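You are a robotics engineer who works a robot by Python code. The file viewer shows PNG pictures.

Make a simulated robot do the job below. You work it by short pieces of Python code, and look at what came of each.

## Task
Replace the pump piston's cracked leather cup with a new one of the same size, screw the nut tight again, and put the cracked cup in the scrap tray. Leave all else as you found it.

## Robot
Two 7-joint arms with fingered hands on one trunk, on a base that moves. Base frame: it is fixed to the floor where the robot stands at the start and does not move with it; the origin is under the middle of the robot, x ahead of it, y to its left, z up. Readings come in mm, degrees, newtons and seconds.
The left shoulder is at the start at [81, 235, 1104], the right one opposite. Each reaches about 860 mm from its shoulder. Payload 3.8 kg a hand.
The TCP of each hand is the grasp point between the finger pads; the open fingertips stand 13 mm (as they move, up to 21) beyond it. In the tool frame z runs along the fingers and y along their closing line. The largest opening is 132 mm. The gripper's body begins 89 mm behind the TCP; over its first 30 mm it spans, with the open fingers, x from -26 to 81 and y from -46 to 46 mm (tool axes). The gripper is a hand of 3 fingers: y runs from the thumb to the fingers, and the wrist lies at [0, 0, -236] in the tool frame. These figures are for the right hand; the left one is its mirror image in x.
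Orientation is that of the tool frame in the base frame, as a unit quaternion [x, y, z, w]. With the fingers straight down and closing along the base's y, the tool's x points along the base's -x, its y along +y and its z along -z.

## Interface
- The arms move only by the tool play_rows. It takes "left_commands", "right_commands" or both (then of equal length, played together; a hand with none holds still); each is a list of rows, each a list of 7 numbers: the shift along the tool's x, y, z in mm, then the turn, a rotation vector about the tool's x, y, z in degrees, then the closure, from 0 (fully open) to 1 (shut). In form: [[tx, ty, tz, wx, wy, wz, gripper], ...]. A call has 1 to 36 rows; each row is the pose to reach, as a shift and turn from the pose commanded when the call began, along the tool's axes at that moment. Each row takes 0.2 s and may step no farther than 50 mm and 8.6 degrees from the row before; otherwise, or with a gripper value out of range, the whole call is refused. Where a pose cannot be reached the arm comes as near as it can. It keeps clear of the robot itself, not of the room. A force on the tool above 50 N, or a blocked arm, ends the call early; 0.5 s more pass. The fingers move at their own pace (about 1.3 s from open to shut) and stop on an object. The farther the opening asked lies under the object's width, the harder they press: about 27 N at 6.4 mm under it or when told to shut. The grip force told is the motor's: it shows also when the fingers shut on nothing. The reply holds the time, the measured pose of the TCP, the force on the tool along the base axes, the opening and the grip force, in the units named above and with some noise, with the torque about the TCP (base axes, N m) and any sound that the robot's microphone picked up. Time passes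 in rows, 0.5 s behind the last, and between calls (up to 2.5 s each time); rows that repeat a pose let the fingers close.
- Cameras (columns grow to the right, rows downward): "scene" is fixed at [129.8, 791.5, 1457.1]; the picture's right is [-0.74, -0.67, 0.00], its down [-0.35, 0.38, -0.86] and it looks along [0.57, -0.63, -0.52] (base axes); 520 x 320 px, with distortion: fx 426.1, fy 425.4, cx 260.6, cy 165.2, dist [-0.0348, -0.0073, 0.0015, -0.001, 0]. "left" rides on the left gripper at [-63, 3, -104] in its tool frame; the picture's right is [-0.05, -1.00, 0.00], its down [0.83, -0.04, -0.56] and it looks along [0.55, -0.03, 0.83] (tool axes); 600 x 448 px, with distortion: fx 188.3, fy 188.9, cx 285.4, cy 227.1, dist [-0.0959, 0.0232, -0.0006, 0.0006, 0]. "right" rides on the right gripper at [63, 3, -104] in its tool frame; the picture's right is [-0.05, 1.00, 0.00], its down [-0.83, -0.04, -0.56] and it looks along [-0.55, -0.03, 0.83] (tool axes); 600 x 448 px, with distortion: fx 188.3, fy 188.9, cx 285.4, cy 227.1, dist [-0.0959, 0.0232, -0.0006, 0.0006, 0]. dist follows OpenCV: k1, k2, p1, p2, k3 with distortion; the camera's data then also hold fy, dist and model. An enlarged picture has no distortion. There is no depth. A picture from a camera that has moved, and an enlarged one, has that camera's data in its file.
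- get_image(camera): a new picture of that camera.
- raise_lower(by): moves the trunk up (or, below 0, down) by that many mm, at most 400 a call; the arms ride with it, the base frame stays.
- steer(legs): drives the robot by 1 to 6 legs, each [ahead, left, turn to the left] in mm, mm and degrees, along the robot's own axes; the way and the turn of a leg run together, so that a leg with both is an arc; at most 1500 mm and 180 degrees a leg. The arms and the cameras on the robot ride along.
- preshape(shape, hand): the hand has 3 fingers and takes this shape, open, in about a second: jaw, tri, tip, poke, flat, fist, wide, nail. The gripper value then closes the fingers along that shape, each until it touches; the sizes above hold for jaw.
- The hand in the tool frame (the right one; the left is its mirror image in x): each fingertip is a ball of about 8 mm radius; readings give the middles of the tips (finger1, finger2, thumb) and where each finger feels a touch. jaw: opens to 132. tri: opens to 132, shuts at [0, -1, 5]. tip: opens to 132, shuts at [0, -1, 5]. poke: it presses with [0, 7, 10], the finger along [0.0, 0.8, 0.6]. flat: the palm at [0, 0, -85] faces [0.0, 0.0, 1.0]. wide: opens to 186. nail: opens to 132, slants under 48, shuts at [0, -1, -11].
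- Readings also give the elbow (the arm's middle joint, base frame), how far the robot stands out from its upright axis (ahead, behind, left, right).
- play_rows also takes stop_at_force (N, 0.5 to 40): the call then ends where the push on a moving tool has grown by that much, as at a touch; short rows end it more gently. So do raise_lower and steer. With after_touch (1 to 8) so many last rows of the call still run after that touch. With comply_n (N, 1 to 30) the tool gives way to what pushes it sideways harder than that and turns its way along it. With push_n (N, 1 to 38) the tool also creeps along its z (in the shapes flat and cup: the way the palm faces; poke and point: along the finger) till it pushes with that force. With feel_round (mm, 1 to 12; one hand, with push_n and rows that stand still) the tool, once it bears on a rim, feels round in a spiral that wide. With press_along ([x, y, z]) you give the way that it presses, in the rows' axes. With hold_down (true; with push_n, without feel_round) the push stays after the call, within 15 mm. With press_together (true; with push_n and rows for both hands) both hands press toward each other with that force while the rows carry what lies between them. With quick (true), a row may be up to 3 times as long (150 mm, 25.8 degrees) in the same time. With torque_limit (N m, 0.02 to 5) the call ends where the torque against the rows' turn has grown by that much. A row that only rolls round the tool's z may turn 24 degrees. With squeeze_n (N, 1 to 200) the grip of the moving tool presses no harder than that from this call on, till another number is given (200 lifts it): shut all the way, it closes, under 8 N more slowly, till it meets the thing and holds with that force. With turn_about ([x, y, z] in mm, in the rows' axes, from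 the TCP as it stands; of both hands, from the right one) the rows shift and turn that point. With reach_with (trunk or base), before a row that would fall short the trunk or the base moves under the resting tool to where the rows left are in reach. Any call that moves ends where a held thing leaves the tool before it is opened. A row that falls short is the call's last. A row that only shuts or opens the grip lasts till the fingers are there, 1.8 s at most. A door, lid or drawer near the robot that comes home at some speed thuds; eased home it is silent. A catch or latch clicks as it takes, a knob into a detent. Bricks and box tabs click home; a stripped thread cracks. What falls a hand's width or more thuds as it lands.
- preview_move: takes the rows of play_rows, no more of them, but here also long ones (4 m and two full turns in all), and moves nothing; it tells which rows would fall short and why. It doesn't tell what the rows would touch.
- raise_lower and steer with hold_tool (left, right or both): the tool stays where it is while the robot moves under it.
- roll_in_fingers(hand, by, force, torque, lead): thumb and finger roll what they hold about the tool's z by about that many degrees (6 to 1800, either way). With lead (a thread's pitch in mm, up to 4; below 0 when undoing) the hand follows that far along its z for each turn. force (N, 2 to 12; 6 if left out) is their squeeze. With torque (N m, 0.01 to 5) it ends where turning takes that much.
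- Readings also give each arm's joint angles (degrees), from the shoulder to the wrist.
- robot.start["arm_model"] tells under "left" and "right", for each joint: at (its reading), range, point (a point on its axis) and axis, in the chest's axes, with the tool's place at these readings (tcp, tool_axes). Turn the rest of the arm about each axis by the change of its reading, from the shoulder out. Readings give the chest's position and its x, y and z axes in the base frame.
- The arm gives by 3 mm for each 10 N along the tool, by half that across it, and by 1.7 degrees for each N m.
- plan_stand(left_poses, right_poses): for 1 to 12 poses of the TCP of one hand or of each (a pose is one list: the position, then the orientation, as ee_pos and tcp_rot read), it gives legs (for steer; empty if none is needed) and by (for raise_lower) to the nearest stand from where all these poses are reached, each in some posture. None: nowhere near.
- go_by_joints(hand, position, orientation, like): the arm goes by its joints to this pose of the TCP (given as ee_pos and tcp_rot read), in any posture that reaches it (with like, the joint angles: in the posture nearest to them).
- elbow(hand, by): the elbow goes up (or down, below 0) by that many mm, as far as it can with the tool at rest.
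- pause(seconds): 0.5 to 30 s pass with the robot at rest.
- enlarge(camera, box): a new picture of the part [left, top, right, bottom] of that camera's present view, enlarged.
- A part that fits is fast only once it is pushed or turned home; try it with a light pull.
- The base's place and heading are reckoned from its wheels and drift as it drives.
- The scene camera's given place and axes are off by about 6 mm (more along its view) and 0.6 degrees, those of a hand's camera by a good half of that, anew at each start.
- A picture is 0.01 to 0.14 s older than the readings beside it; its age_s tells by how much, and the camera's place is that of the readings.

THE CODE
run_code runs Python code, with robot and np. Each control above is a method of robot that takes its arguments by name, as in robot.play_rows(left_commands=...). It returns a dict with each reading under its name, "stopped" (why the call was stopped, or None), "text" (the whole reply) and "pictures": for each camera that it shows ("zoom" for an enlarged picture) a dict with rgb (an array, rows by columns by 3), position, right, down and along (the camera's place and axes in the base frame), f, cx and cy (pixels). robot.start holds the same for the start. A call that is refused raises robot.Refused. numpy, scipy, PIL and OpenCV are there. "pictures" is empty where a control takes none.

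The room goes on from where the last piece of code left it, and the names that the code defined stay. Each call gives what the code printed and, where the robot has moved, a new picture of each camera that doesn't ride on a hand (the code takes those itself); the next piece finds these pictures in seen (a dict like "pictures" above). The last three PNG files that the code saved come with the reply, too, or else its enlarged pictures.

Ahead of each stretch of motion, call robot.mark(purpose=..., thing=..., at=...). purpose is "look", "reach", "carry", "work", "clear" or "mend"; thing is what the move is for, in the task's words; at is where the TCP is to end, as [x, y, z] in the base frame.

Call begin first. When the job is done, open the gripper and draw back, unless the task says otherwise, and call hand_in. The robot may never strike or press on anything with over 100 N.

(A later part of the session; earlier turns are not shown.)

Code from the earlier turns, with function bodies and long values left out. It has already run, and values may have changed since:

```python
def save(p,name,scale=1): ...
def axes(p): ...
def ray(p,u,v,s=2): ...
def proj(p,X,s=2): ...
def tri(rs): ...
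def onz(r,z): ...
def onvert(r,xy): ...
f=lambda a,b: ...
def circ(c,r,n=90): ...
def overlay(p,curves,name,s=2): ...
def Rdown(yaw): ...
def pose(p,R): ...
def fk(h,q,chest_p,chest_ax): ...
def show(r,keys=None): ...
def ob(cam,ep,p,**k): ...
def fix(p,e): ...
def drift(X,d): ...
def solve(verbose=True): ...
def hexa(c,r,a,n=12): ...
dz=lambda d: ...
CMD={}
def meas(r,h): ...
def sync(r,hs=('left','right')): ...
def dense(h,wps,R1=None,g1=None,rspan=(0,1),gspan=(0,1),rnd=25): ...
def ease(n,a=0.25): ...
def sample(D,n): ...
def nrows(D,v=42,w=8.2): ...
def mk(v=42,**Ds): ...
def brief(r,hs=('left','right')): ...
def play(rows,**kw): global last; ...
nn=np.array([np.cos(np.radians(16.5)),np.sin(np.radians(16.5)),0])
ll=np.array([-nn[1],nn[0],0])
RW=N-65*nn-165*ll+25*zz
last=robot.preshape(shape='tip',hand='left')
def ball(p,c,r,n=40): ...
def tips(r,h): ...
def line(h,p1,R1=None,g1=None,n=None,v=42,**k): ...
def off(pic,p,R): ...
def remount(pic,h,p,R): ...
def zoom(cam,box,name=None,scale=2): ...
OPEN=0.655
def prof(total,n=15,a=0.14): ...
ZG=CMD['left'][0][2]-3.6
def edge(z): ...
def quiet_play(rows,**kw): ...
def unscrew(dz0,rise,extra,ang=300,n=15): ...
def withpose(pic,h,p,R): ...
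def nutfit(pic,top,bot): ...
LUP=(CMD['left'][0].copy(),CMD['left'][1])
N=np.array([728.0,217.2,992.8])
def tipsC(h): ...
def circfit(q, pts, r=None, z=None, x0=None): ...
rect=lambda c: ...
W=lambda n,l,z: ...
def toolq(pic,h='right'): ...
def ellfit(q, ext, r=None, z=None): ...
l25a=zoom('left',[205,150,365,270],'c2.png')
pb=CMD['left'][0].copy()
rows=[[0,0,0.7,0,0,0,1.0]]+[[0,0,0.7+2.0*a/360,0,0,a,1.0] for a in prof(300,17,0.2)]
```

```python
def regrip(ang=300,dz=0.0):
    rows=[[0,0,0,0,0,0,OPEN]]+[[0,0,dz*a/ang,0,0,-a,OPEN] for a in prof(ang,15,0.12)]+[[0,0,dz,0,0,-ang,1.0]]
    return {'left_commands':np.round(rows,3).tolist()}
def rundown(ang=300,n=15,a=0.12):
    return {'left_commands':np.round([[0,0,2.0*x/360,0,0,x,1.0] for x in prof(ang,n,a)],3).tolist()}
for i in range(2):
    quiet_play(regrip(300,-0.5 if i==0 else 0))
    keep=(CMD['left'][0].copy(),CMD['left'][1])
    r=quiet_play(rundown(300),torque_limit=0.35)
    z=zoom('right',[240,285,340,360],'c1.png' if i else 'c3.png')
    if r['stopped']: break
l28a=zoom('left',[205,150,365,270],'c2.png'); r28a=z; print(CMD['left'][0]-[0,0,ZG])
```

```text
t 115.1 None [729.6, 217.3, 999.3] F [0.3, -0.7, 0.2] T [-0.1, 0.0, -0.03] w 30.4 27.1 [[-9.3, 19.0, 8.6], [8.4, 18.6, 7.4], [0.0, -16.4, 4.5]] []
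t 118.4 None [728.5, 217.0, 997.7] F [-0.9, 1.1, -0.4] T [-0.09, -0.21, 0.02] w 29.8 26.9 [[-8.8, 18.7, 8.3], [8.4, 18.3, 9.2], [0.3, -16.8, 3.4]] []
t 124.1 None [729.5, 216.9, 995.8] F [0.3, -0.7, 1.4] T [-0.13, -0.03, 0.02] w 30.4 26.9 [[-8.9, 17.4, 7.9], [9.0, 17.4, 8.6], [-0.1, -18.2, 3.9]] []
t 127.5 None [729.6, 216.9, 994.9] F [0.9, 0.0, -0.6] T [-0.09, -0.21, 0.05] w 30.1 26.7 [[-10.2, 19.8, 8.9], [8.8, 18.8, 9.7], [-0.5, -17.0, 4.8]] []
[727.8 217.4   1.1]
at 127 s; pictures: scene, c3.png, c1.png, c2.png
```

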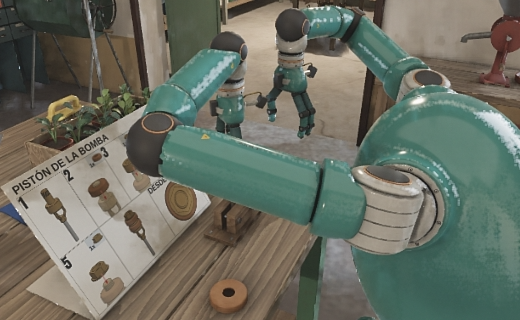

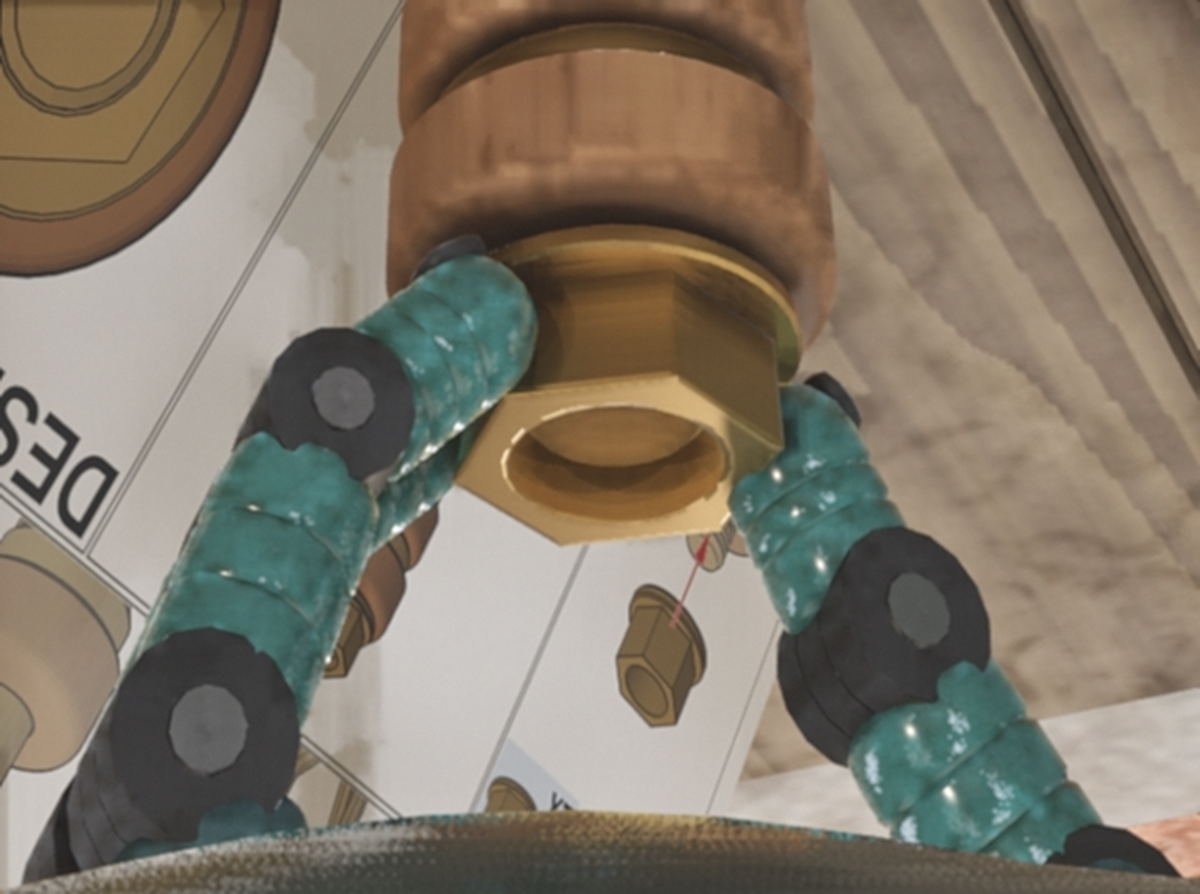

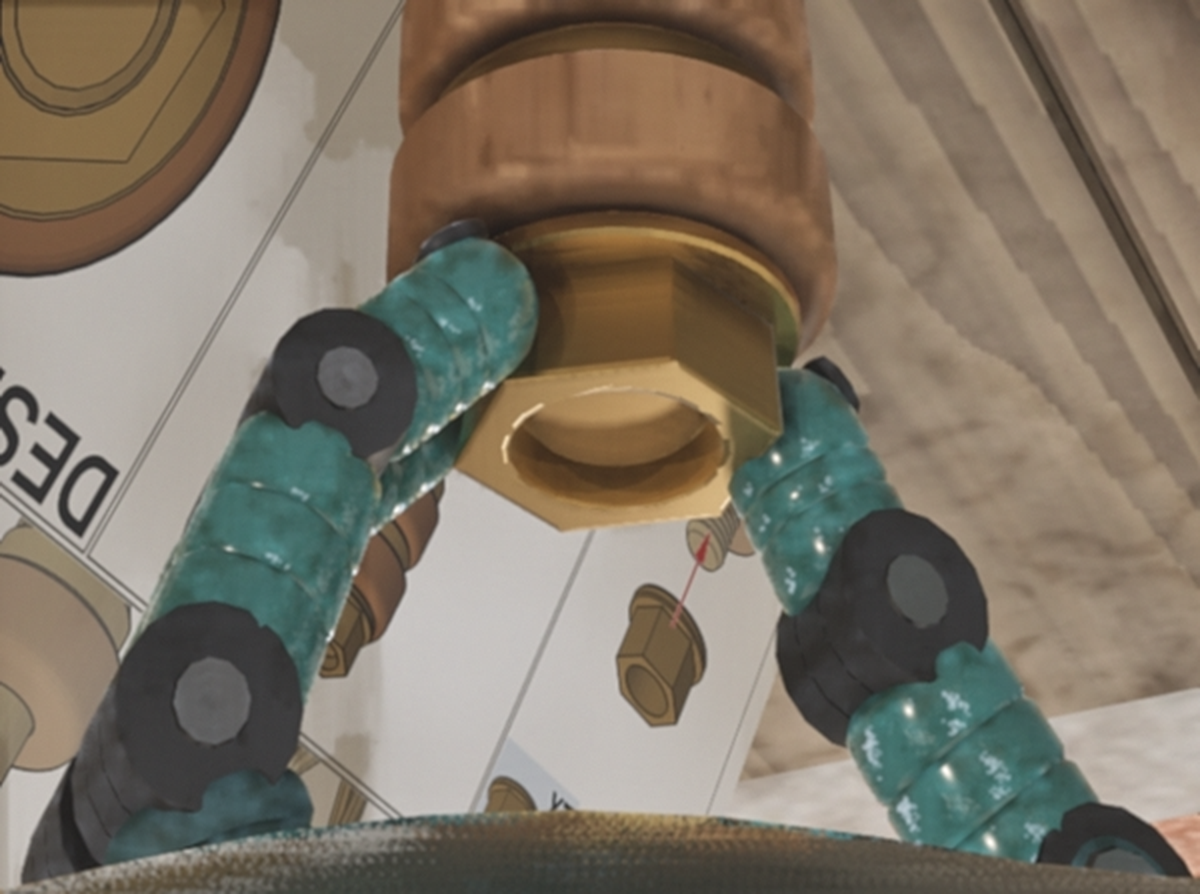

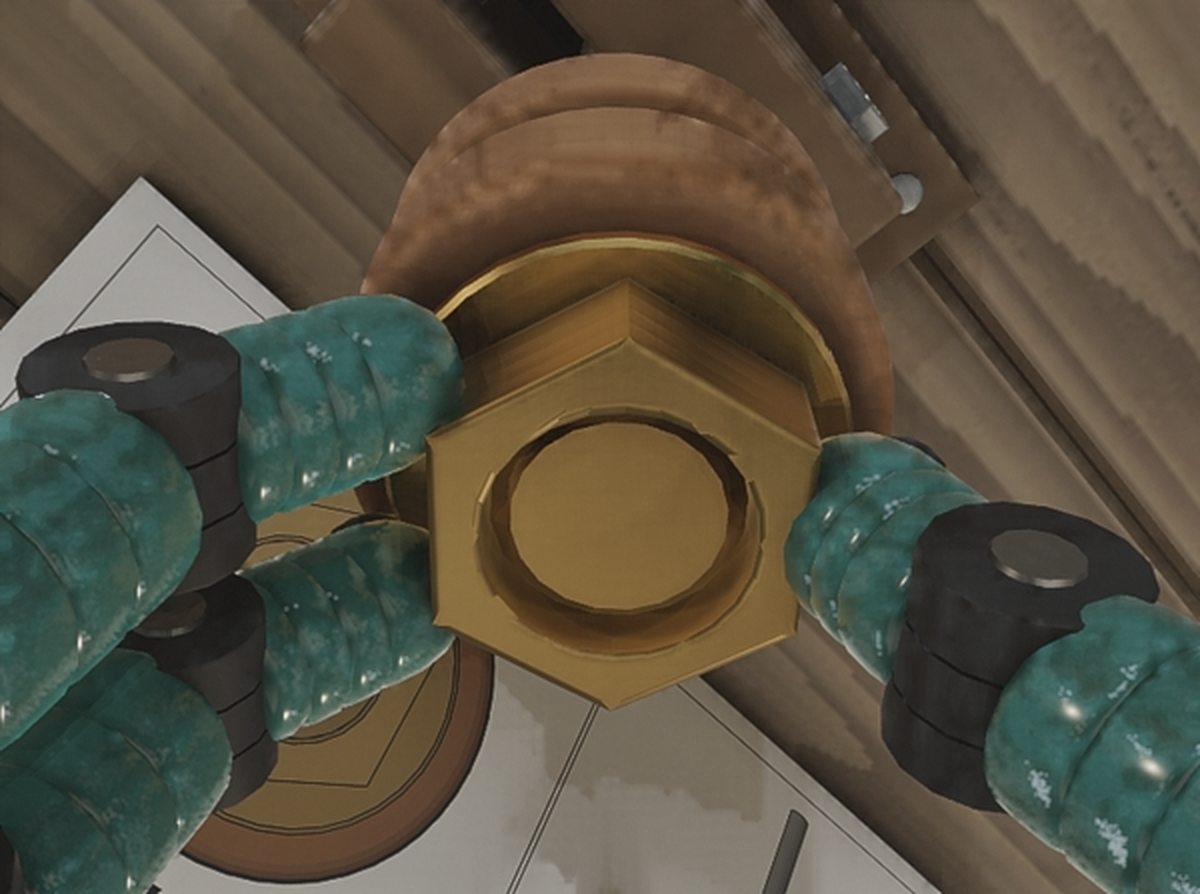

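```python
rows=[[0,0,0,0,0,0,OPEN]]+[[0,0,0,0,0,-a,OPEN] for a in prof(240,12,0.14)]+[[0,0,0,0,0,-240,1.0]]
quiet_play({'left_commands':np.round(rows,3).tolist()})
keep=(CMD['left'][0].copy(),CMD['left'][1])
angs=[10,30,53,76,99,120,137,149,157]+list(np.arange(162,232,4.0))
rows=[[0,0,2.0*min(a,190)/360,0,0,float(a),1.0] for a in angs]
r=play({'left_commands':np.round(rows,3).tolist()},torque_limit=0.55)
print('turned',(keep[1].inv()*meas(r,'left')[1]).as_rotvec(degrees=True))
r29a=zoom('right',[240,285,340,360],'c1.png')
l29a=zoom('left',[205,150,365,270],'c2.png')
```

```text
t 132.4 None [729.6, 216.7, 995.2] F [0.9, -0.1, 0.2] T [0.01, 0.01, 0.02] w 29.1 27.3 [[-10.2, 18.0, 6.0], [9.2, 17.6, 7.0], [1.1, -17.9, 5.1]] []
t 138.9 stopped: None
  left_ee_pos: [729.4, 216.6, 994.1]
  left_tcp_rot: [0.805, 0.593, -0.001, 0.0]
  left_ft_force: [-2.6, -0.8, -0.5]
  left_torque: [0.04, -0.31, 0.52]
  left_grip_width: 29.9
  left_finger_force: 26.9
  left_shape: tip
  left_fingertips: [[-12.0, 21.1, 4.9], [12.5, 21.7, 5.3], [-0.2, -23.2, 3.8]]
  left_touch: [[-7.6, 19.8, 11.2], [6.9, 20.8, 13.4], [1.4, -16.9, 3.5]]
  left_joint angles: [117.7, 43.7, -64.3, 102.4, -77.8, 100.2, -127.1]
  left_elbow: [601.8, 479.6, 1175.0]
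  left joints allow a turn about the tool's z of: [40.0, -330.0]
turned [  -0.1   -0.1 -130.8]
at 139 s; pictures: scene, c1.png, c2.png
```

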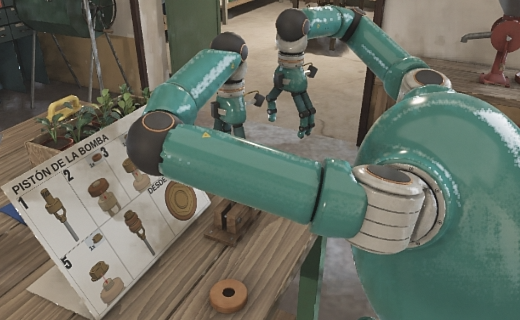

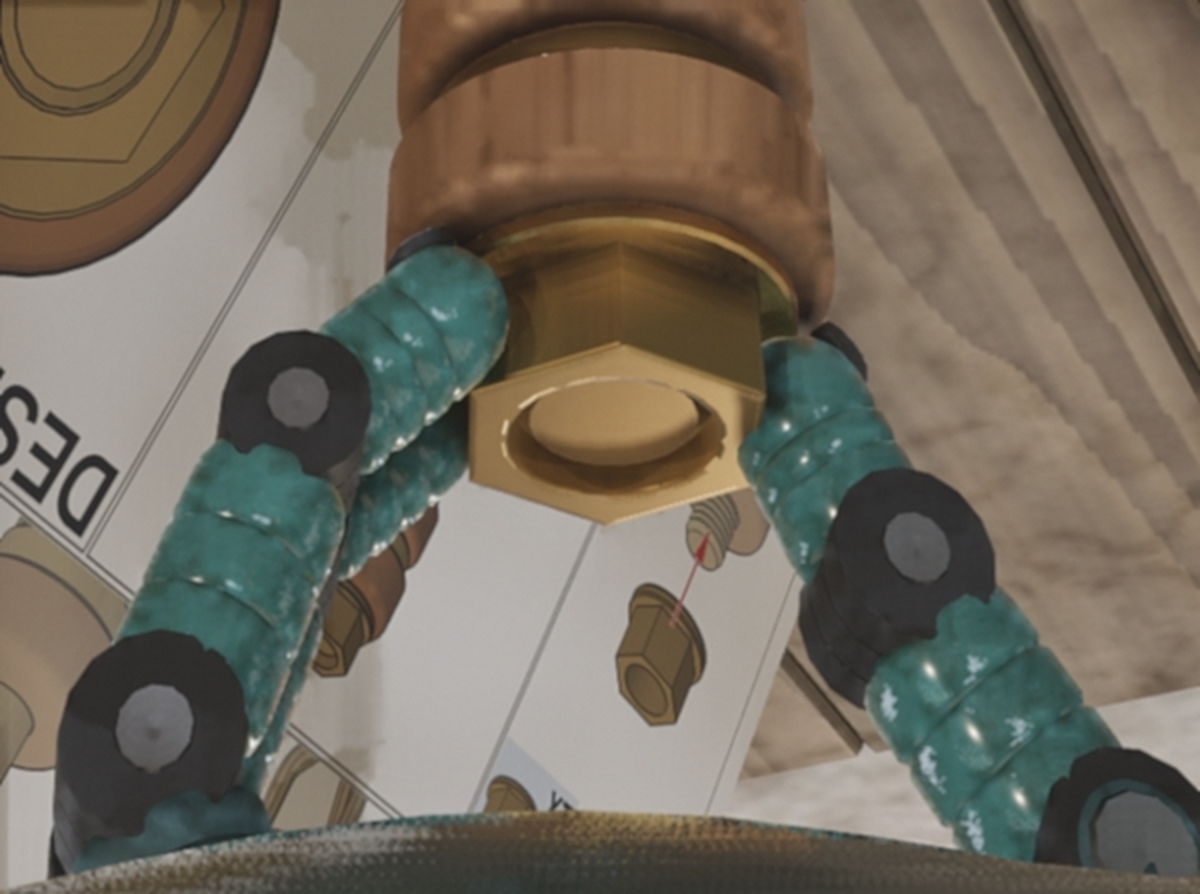

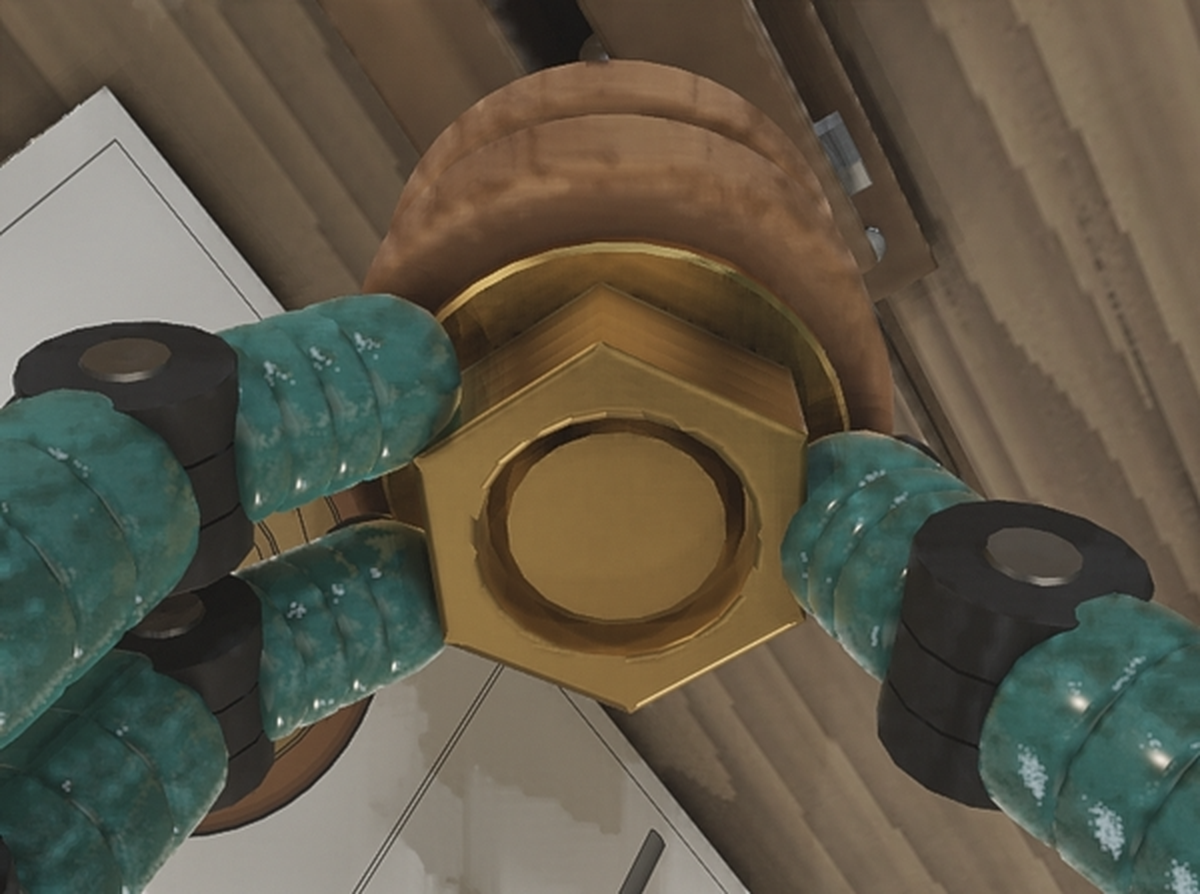

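```python
n29=nutfit(l29a,{0:(603,343),1:(806,435),2:(803,622),3:(630,713),4:(446,645),5:(416,460)},{0:(602,283)}); print(n29)
yaw=lambda r:(meas(r,'left')[1]*Rdown(0).inv()).as_rotvec(degrees=True)[2]
print('nut angle',(yaw(last)-n29[0][5])%60)
keep=(CMD['left'][0].copy(),CMD['left'][1])
rows=[[0,0,0,0,0,float(a),1.0] for a in (1.5,3.5,5.5,7.5,9.5,11.5,13)]
r=play({'left_commands':rows},torque_limit=0.45); print(yaw(r))
r30a=zoom('right',[240,285,340,360],'c1.png')
l30a=zoom('left',[205,150,365,270],'c2.png')
```

```text
(array([ 0.3,  1.4,  1.4, -0.4,  0.3, -7. ]), array([-0.1, -0.5,  1.4,  0. ,  1.4, -1. , -0.2,  0.1, -1.2, -2. , -0.8,
        0.4, -0.6,  2.9]))
nut angle 19.796675461765332
t 140.5 stopped: None
  left_ee_pos: [727.5, 216.3, 994.4]
  left_tcp_rot: [0.866, 0.5, 0.003, 0.001]
  left_ft_force: [-2.6, -2.3, 0.5]
  left_torque: [0.0, -0.3, 0.56]
  left_grip_width: 29.1
  left_finger_force: 27.2
  left_shape: tip
  left_fingertips: [[-12.0, 21.1, 4.9], [12.1, 22.7, 5.1], [-0.2, -23.2, 3.8]]
  left_touch: [[-6.6, 21.4, 13.9], [6.9, 21.5, 13.7], [1.3, -17.3, 3.5]]
  left_joint angles: [117.0, 43.3, -63.2, 102.8, -78.6, 101.0, -139.3]
  left_elbow: [604.5, 483.1, 1167.3]
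  left joints allow a turn about the tool's z of: [30.0, -340.0]
-119.99807522574893
at 140 s; pictures: scene, c1.png, c2.png
```

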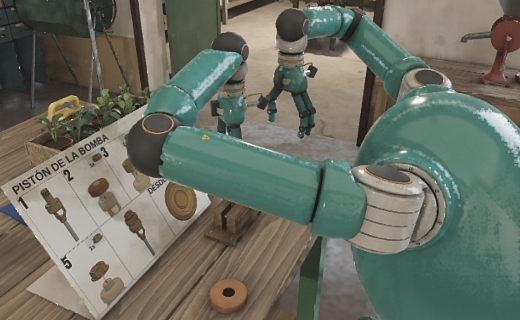

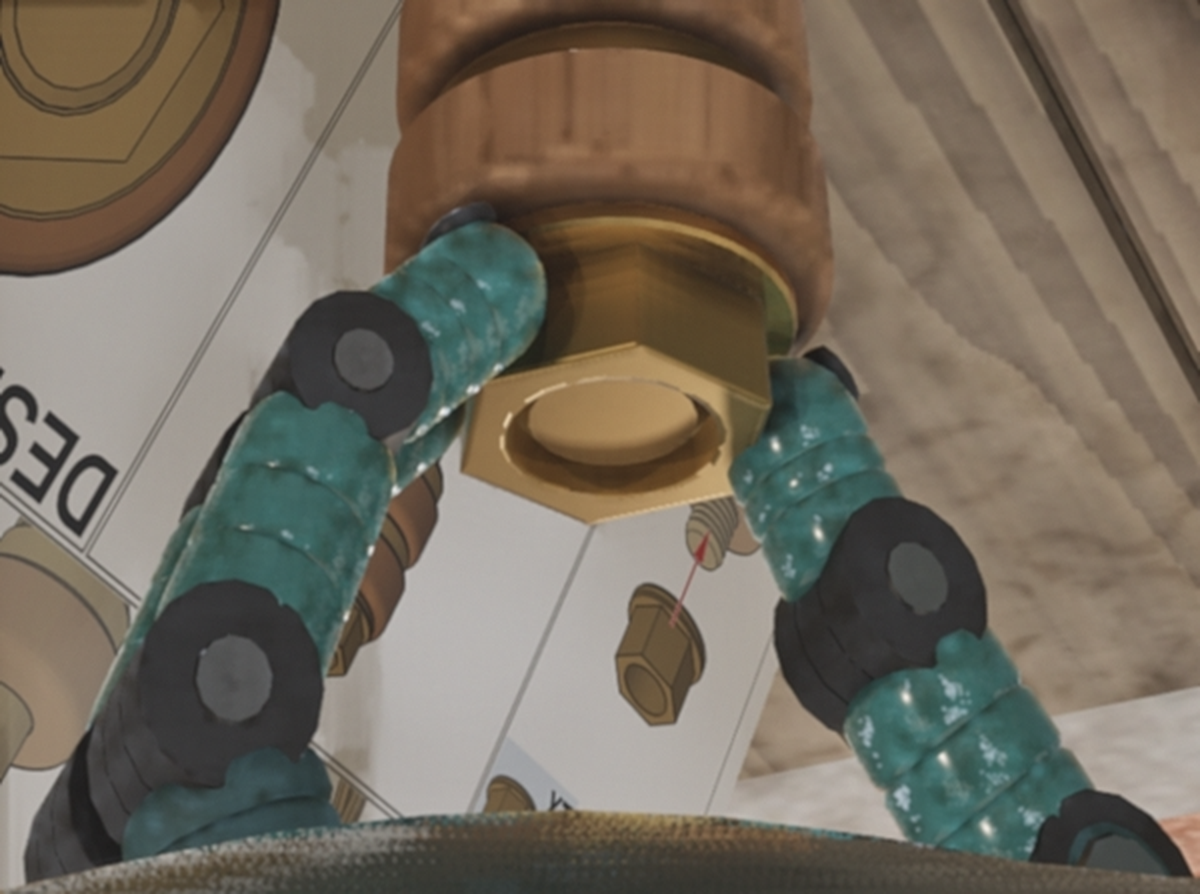

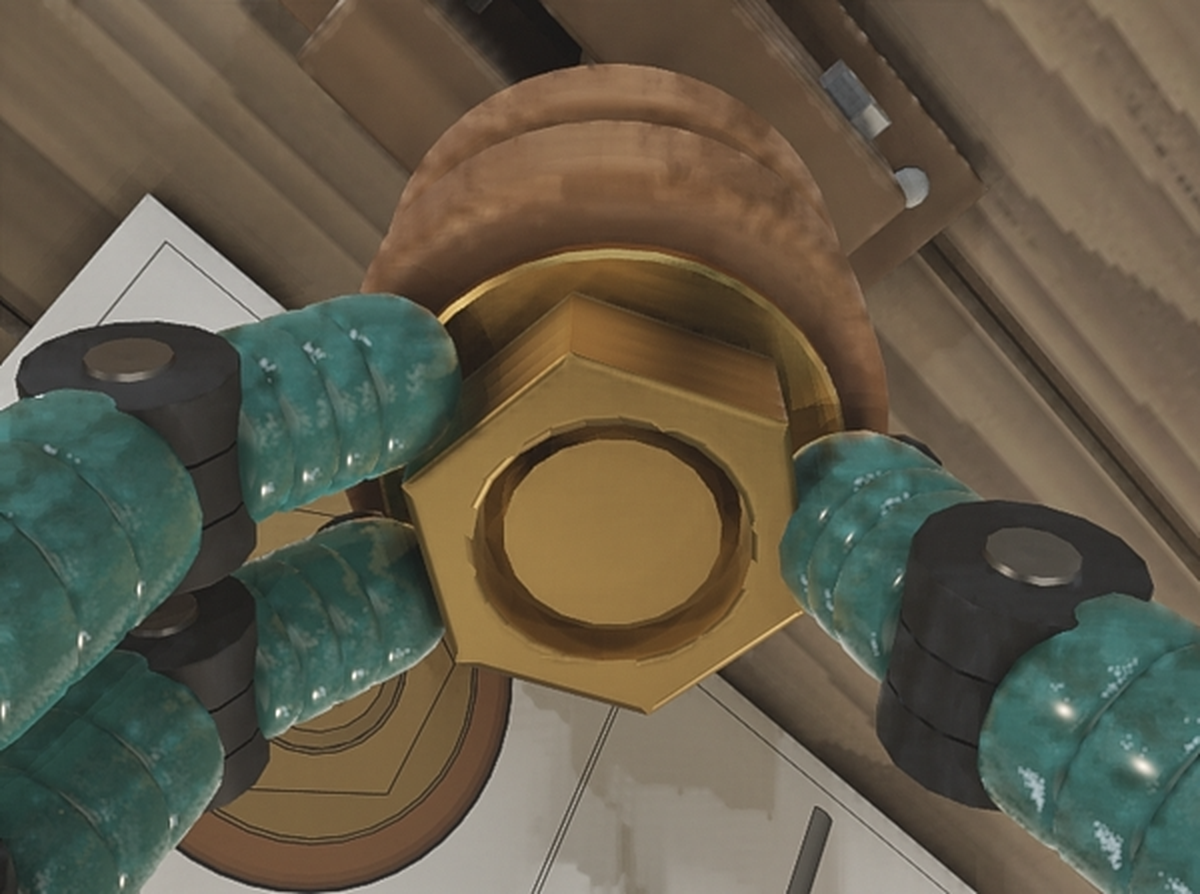

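```python
END=W(-85,185,1075)
robot.mark(purpose='clear',thing='nut on the pump piston',at=END.round(1).tolist())
play({'left_commands':[[0,0,0,0,0,0,0.60]]})
p0=CMD['left'][0]
rows=mk(v=36,left=dense('left',[p0+[0,0,62],END],Rdown(-65),0.0,rspan=(0.2,1),gspan=(0.2,.9),rnd=30),right=dense('right',[CMD['right'][0]],None,0.0))
D=np.array(rows['left_commands']); X=p0+CMD['left'][1].apply(D[:,:3]); print(np.c_[(X-N)@nn,(X-N)@ll,X[:,2]])
pv=robot.preview_move(**rows)['text']; print(pv)
if 'every row is in reach' in pv: play(rows)
rf=zoom('right',[240,285,340,360],'c1.png')
Rf=robot.get_image(camera='right')['pictures']['right']; save(Rf,'c2.png',2)
Lf=robot.get_image(camera='left')['pictures']['left']; save(Lf,'c3.png',2)
```

```text
t 142.4 stopped: None
  left_ee_pos: [727.3, 216.1, 994.3]
  left_tcp_rot: [0.863, 0.505, 0.007, 0.004]
  left_ft_force: [-0.4, -0.2, -0.2]
  left_mean force: [-0.75, -0.26, 0.03]
  left_torque: [0.01, 0.0, 0.02]
  left_grip_width: 51.5
  left_finger_force: 0.0
  left_shape: tip
  left_fingertips: [[-12.5, 34.2, 4.7], [11.7, 33.8, 6.4], [-0.6, -35.4, 3.8]]
  left_joint angles: [117.0, 43.5, -63.2, 103.4, -78.8, 100.7, -138.2]
  left_elbow: [602.9, 483.2, 1168.5]
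  left joints allow a turn about the tool's z of: [30.0, -340.0]
[[  -0.2    0.2  997.5]
 [  -0.2    0.2 1012.3]
 [  -0.7    1.4 1035.8]
 [  -6.3   13.6 1053.3]
 [ -17.4   37.8 1058.8]
 [ -29.7   64.6 1061.7]
 [ -42.    91.3 1064.7]
 [ -54.3  118.1 1067.6]
 [ -66.6  144.9 1070.6]
 [ -76.8  167.2 1073. ]
 [ -83.   180.5 1074.5]
 [ -85.   185.  1075. ]]
every row is in reach
left fingertips at the last pose, as now bent (base frame): [[631.0, 374.0, 1072.0], [621.0, 396.0, 1071.0], [564.0, 356.0, 1073.0]]
right fingertips at the last pose, as now bent (base frame): [[658.0, 34.0, 1012.0], [660.0, 58.0, 1012.0], [767.0, 36.0, 1013.0]]
t 145.1 stopped: None
  left_ee_pos: [595.7, 370.1, 1076.9]
  left_tcp_rot: [0.538, 0.843, 0.0, -0.002]
  left_ft_force: [-0.7, 0.3, 0.0]
  left_torque: [-0.05, -0.02, -0.01]
  left_grip_width: 131.0
  left_finger_force: 0.0
  left_shape: tip
  left_fingertips: [[-12.3, 74.1, 5.6], [12.0, 74.0, 5.1], [0.0, -75.0, 3.6]]
  left_joint angles: [125.1, 82.5, -62.1, 125.0, -56.3, 102.6, -94.9]
  left_elbow: [430.8, 605.8, 1233.0]
  right_ee_pos: [712.9, 40.5, 1017.9]
  right_tcp_rot: [-0.675, 0.738, 0.0, 0.001]
  right_ft_force: [-0.1, -1.0, -0.1]
  right_torque: [0.01, -0.01, 0.02]
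  right_grip_width: 130.6
  right_finger_force: 0.1
  right_shape: jaw
  right_fingertips: [[12.9, 74.3, 5.0], [-11.4, 73.7, 5.0], [0.2, -75.2, 4.1]]
  right_joint angles: [118.0, 72.1, -63.2, 126.4, -65.9, 96.9, 105.7]
  right_elbow: [741.4, -254.4, 1207.6]
  left joints allow a turn about the tool's z of: [80.0, -280.0]
  right joints allow a turn about the tool's z of: [70.0, -280.0]
at 145 s; pictures: scene, c1.png, c2.png, c3.png
```

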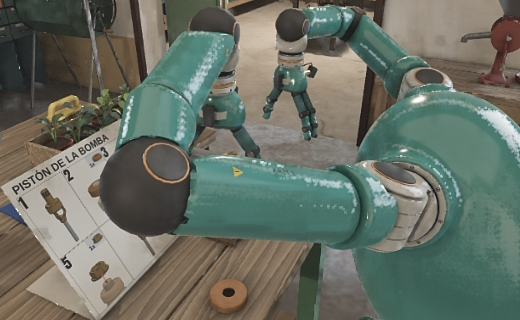

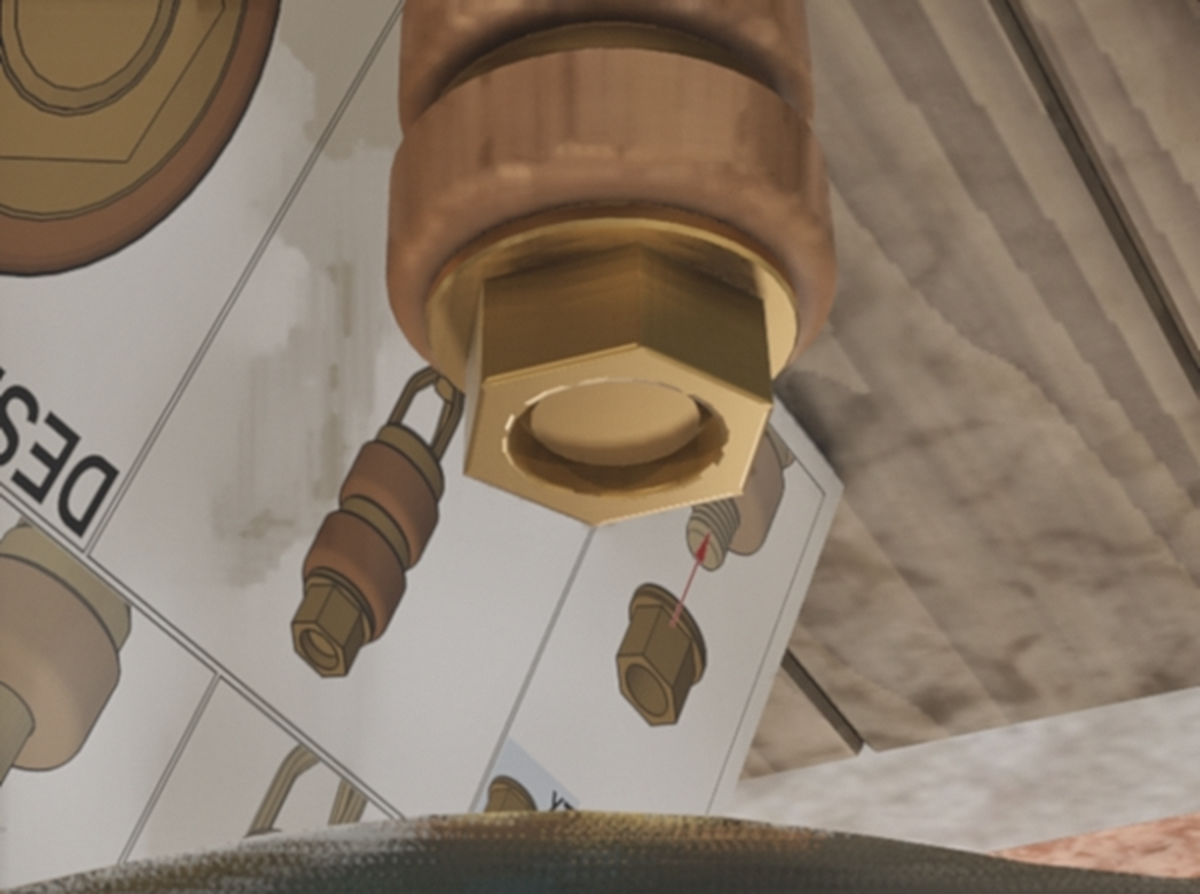

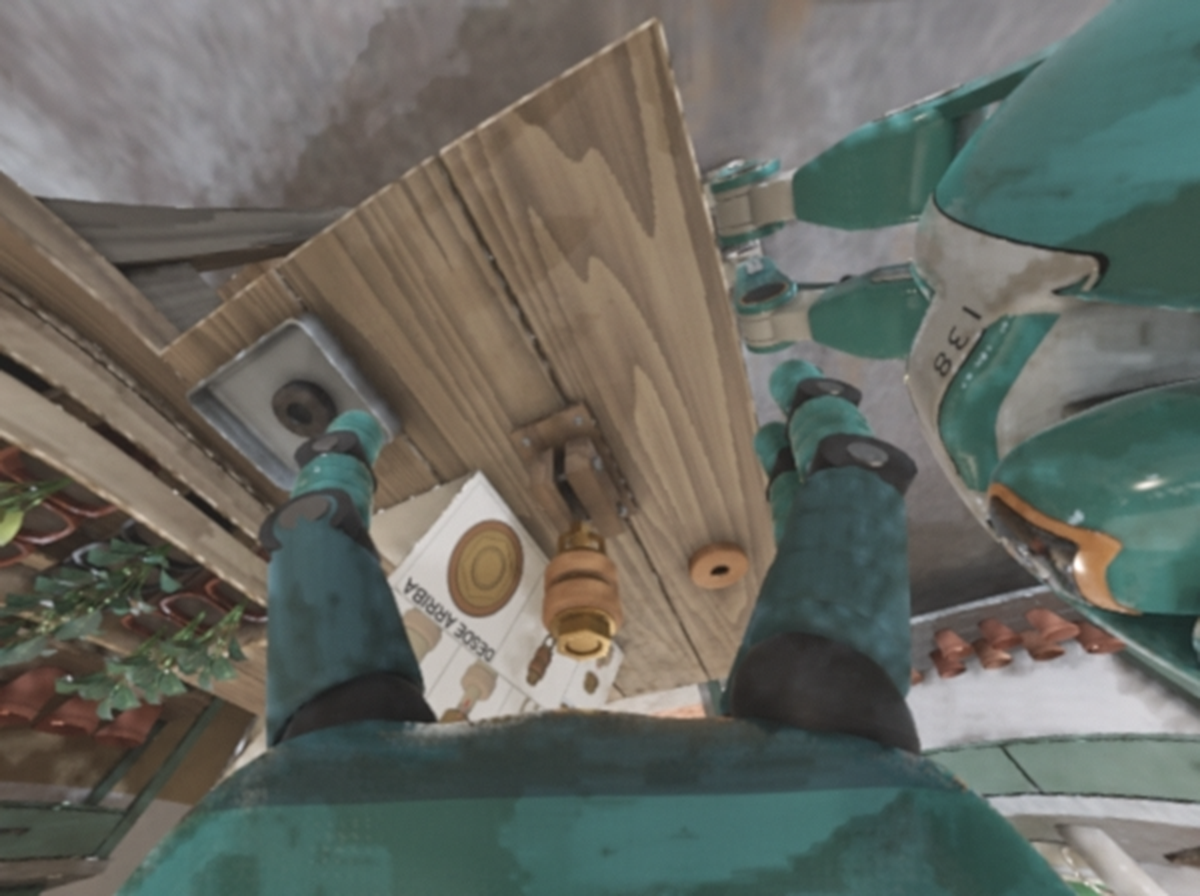

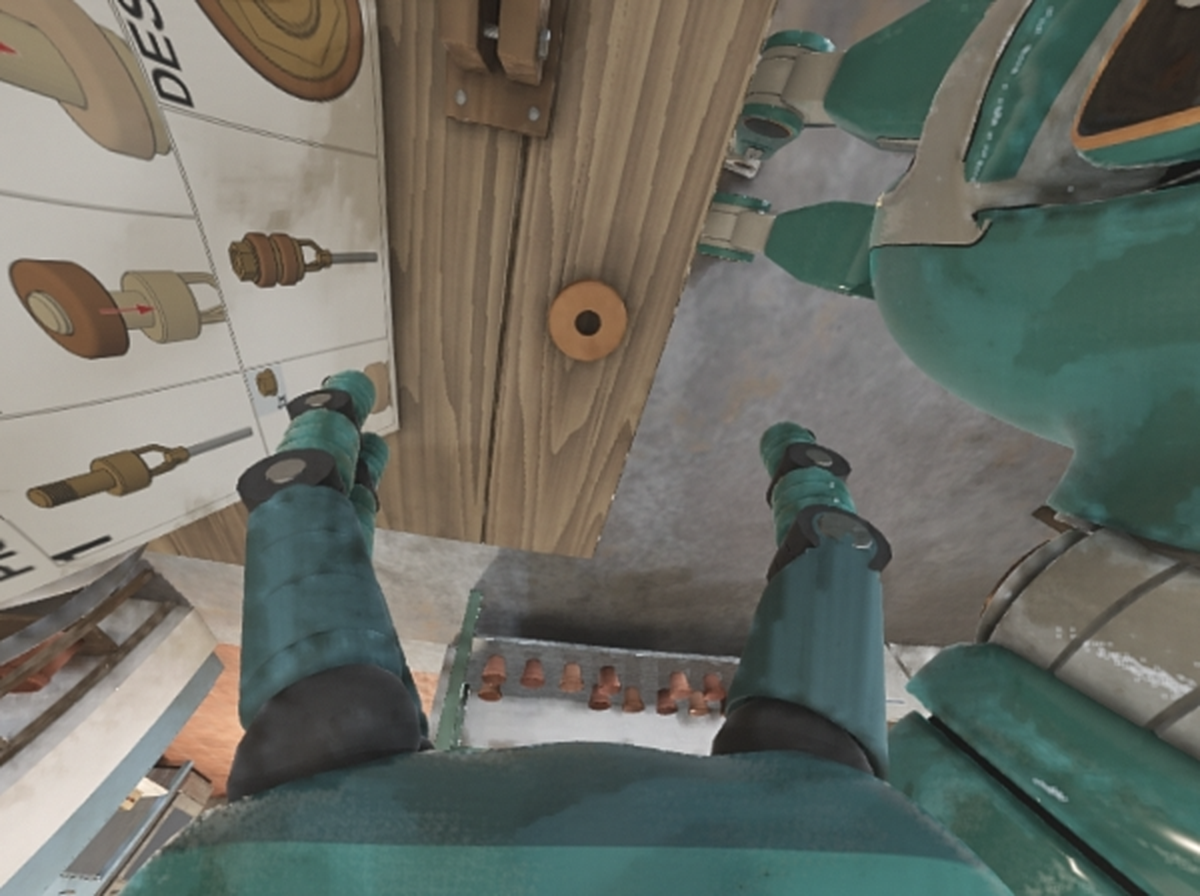

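Request:
hand_in()

```text
Handed in.
```

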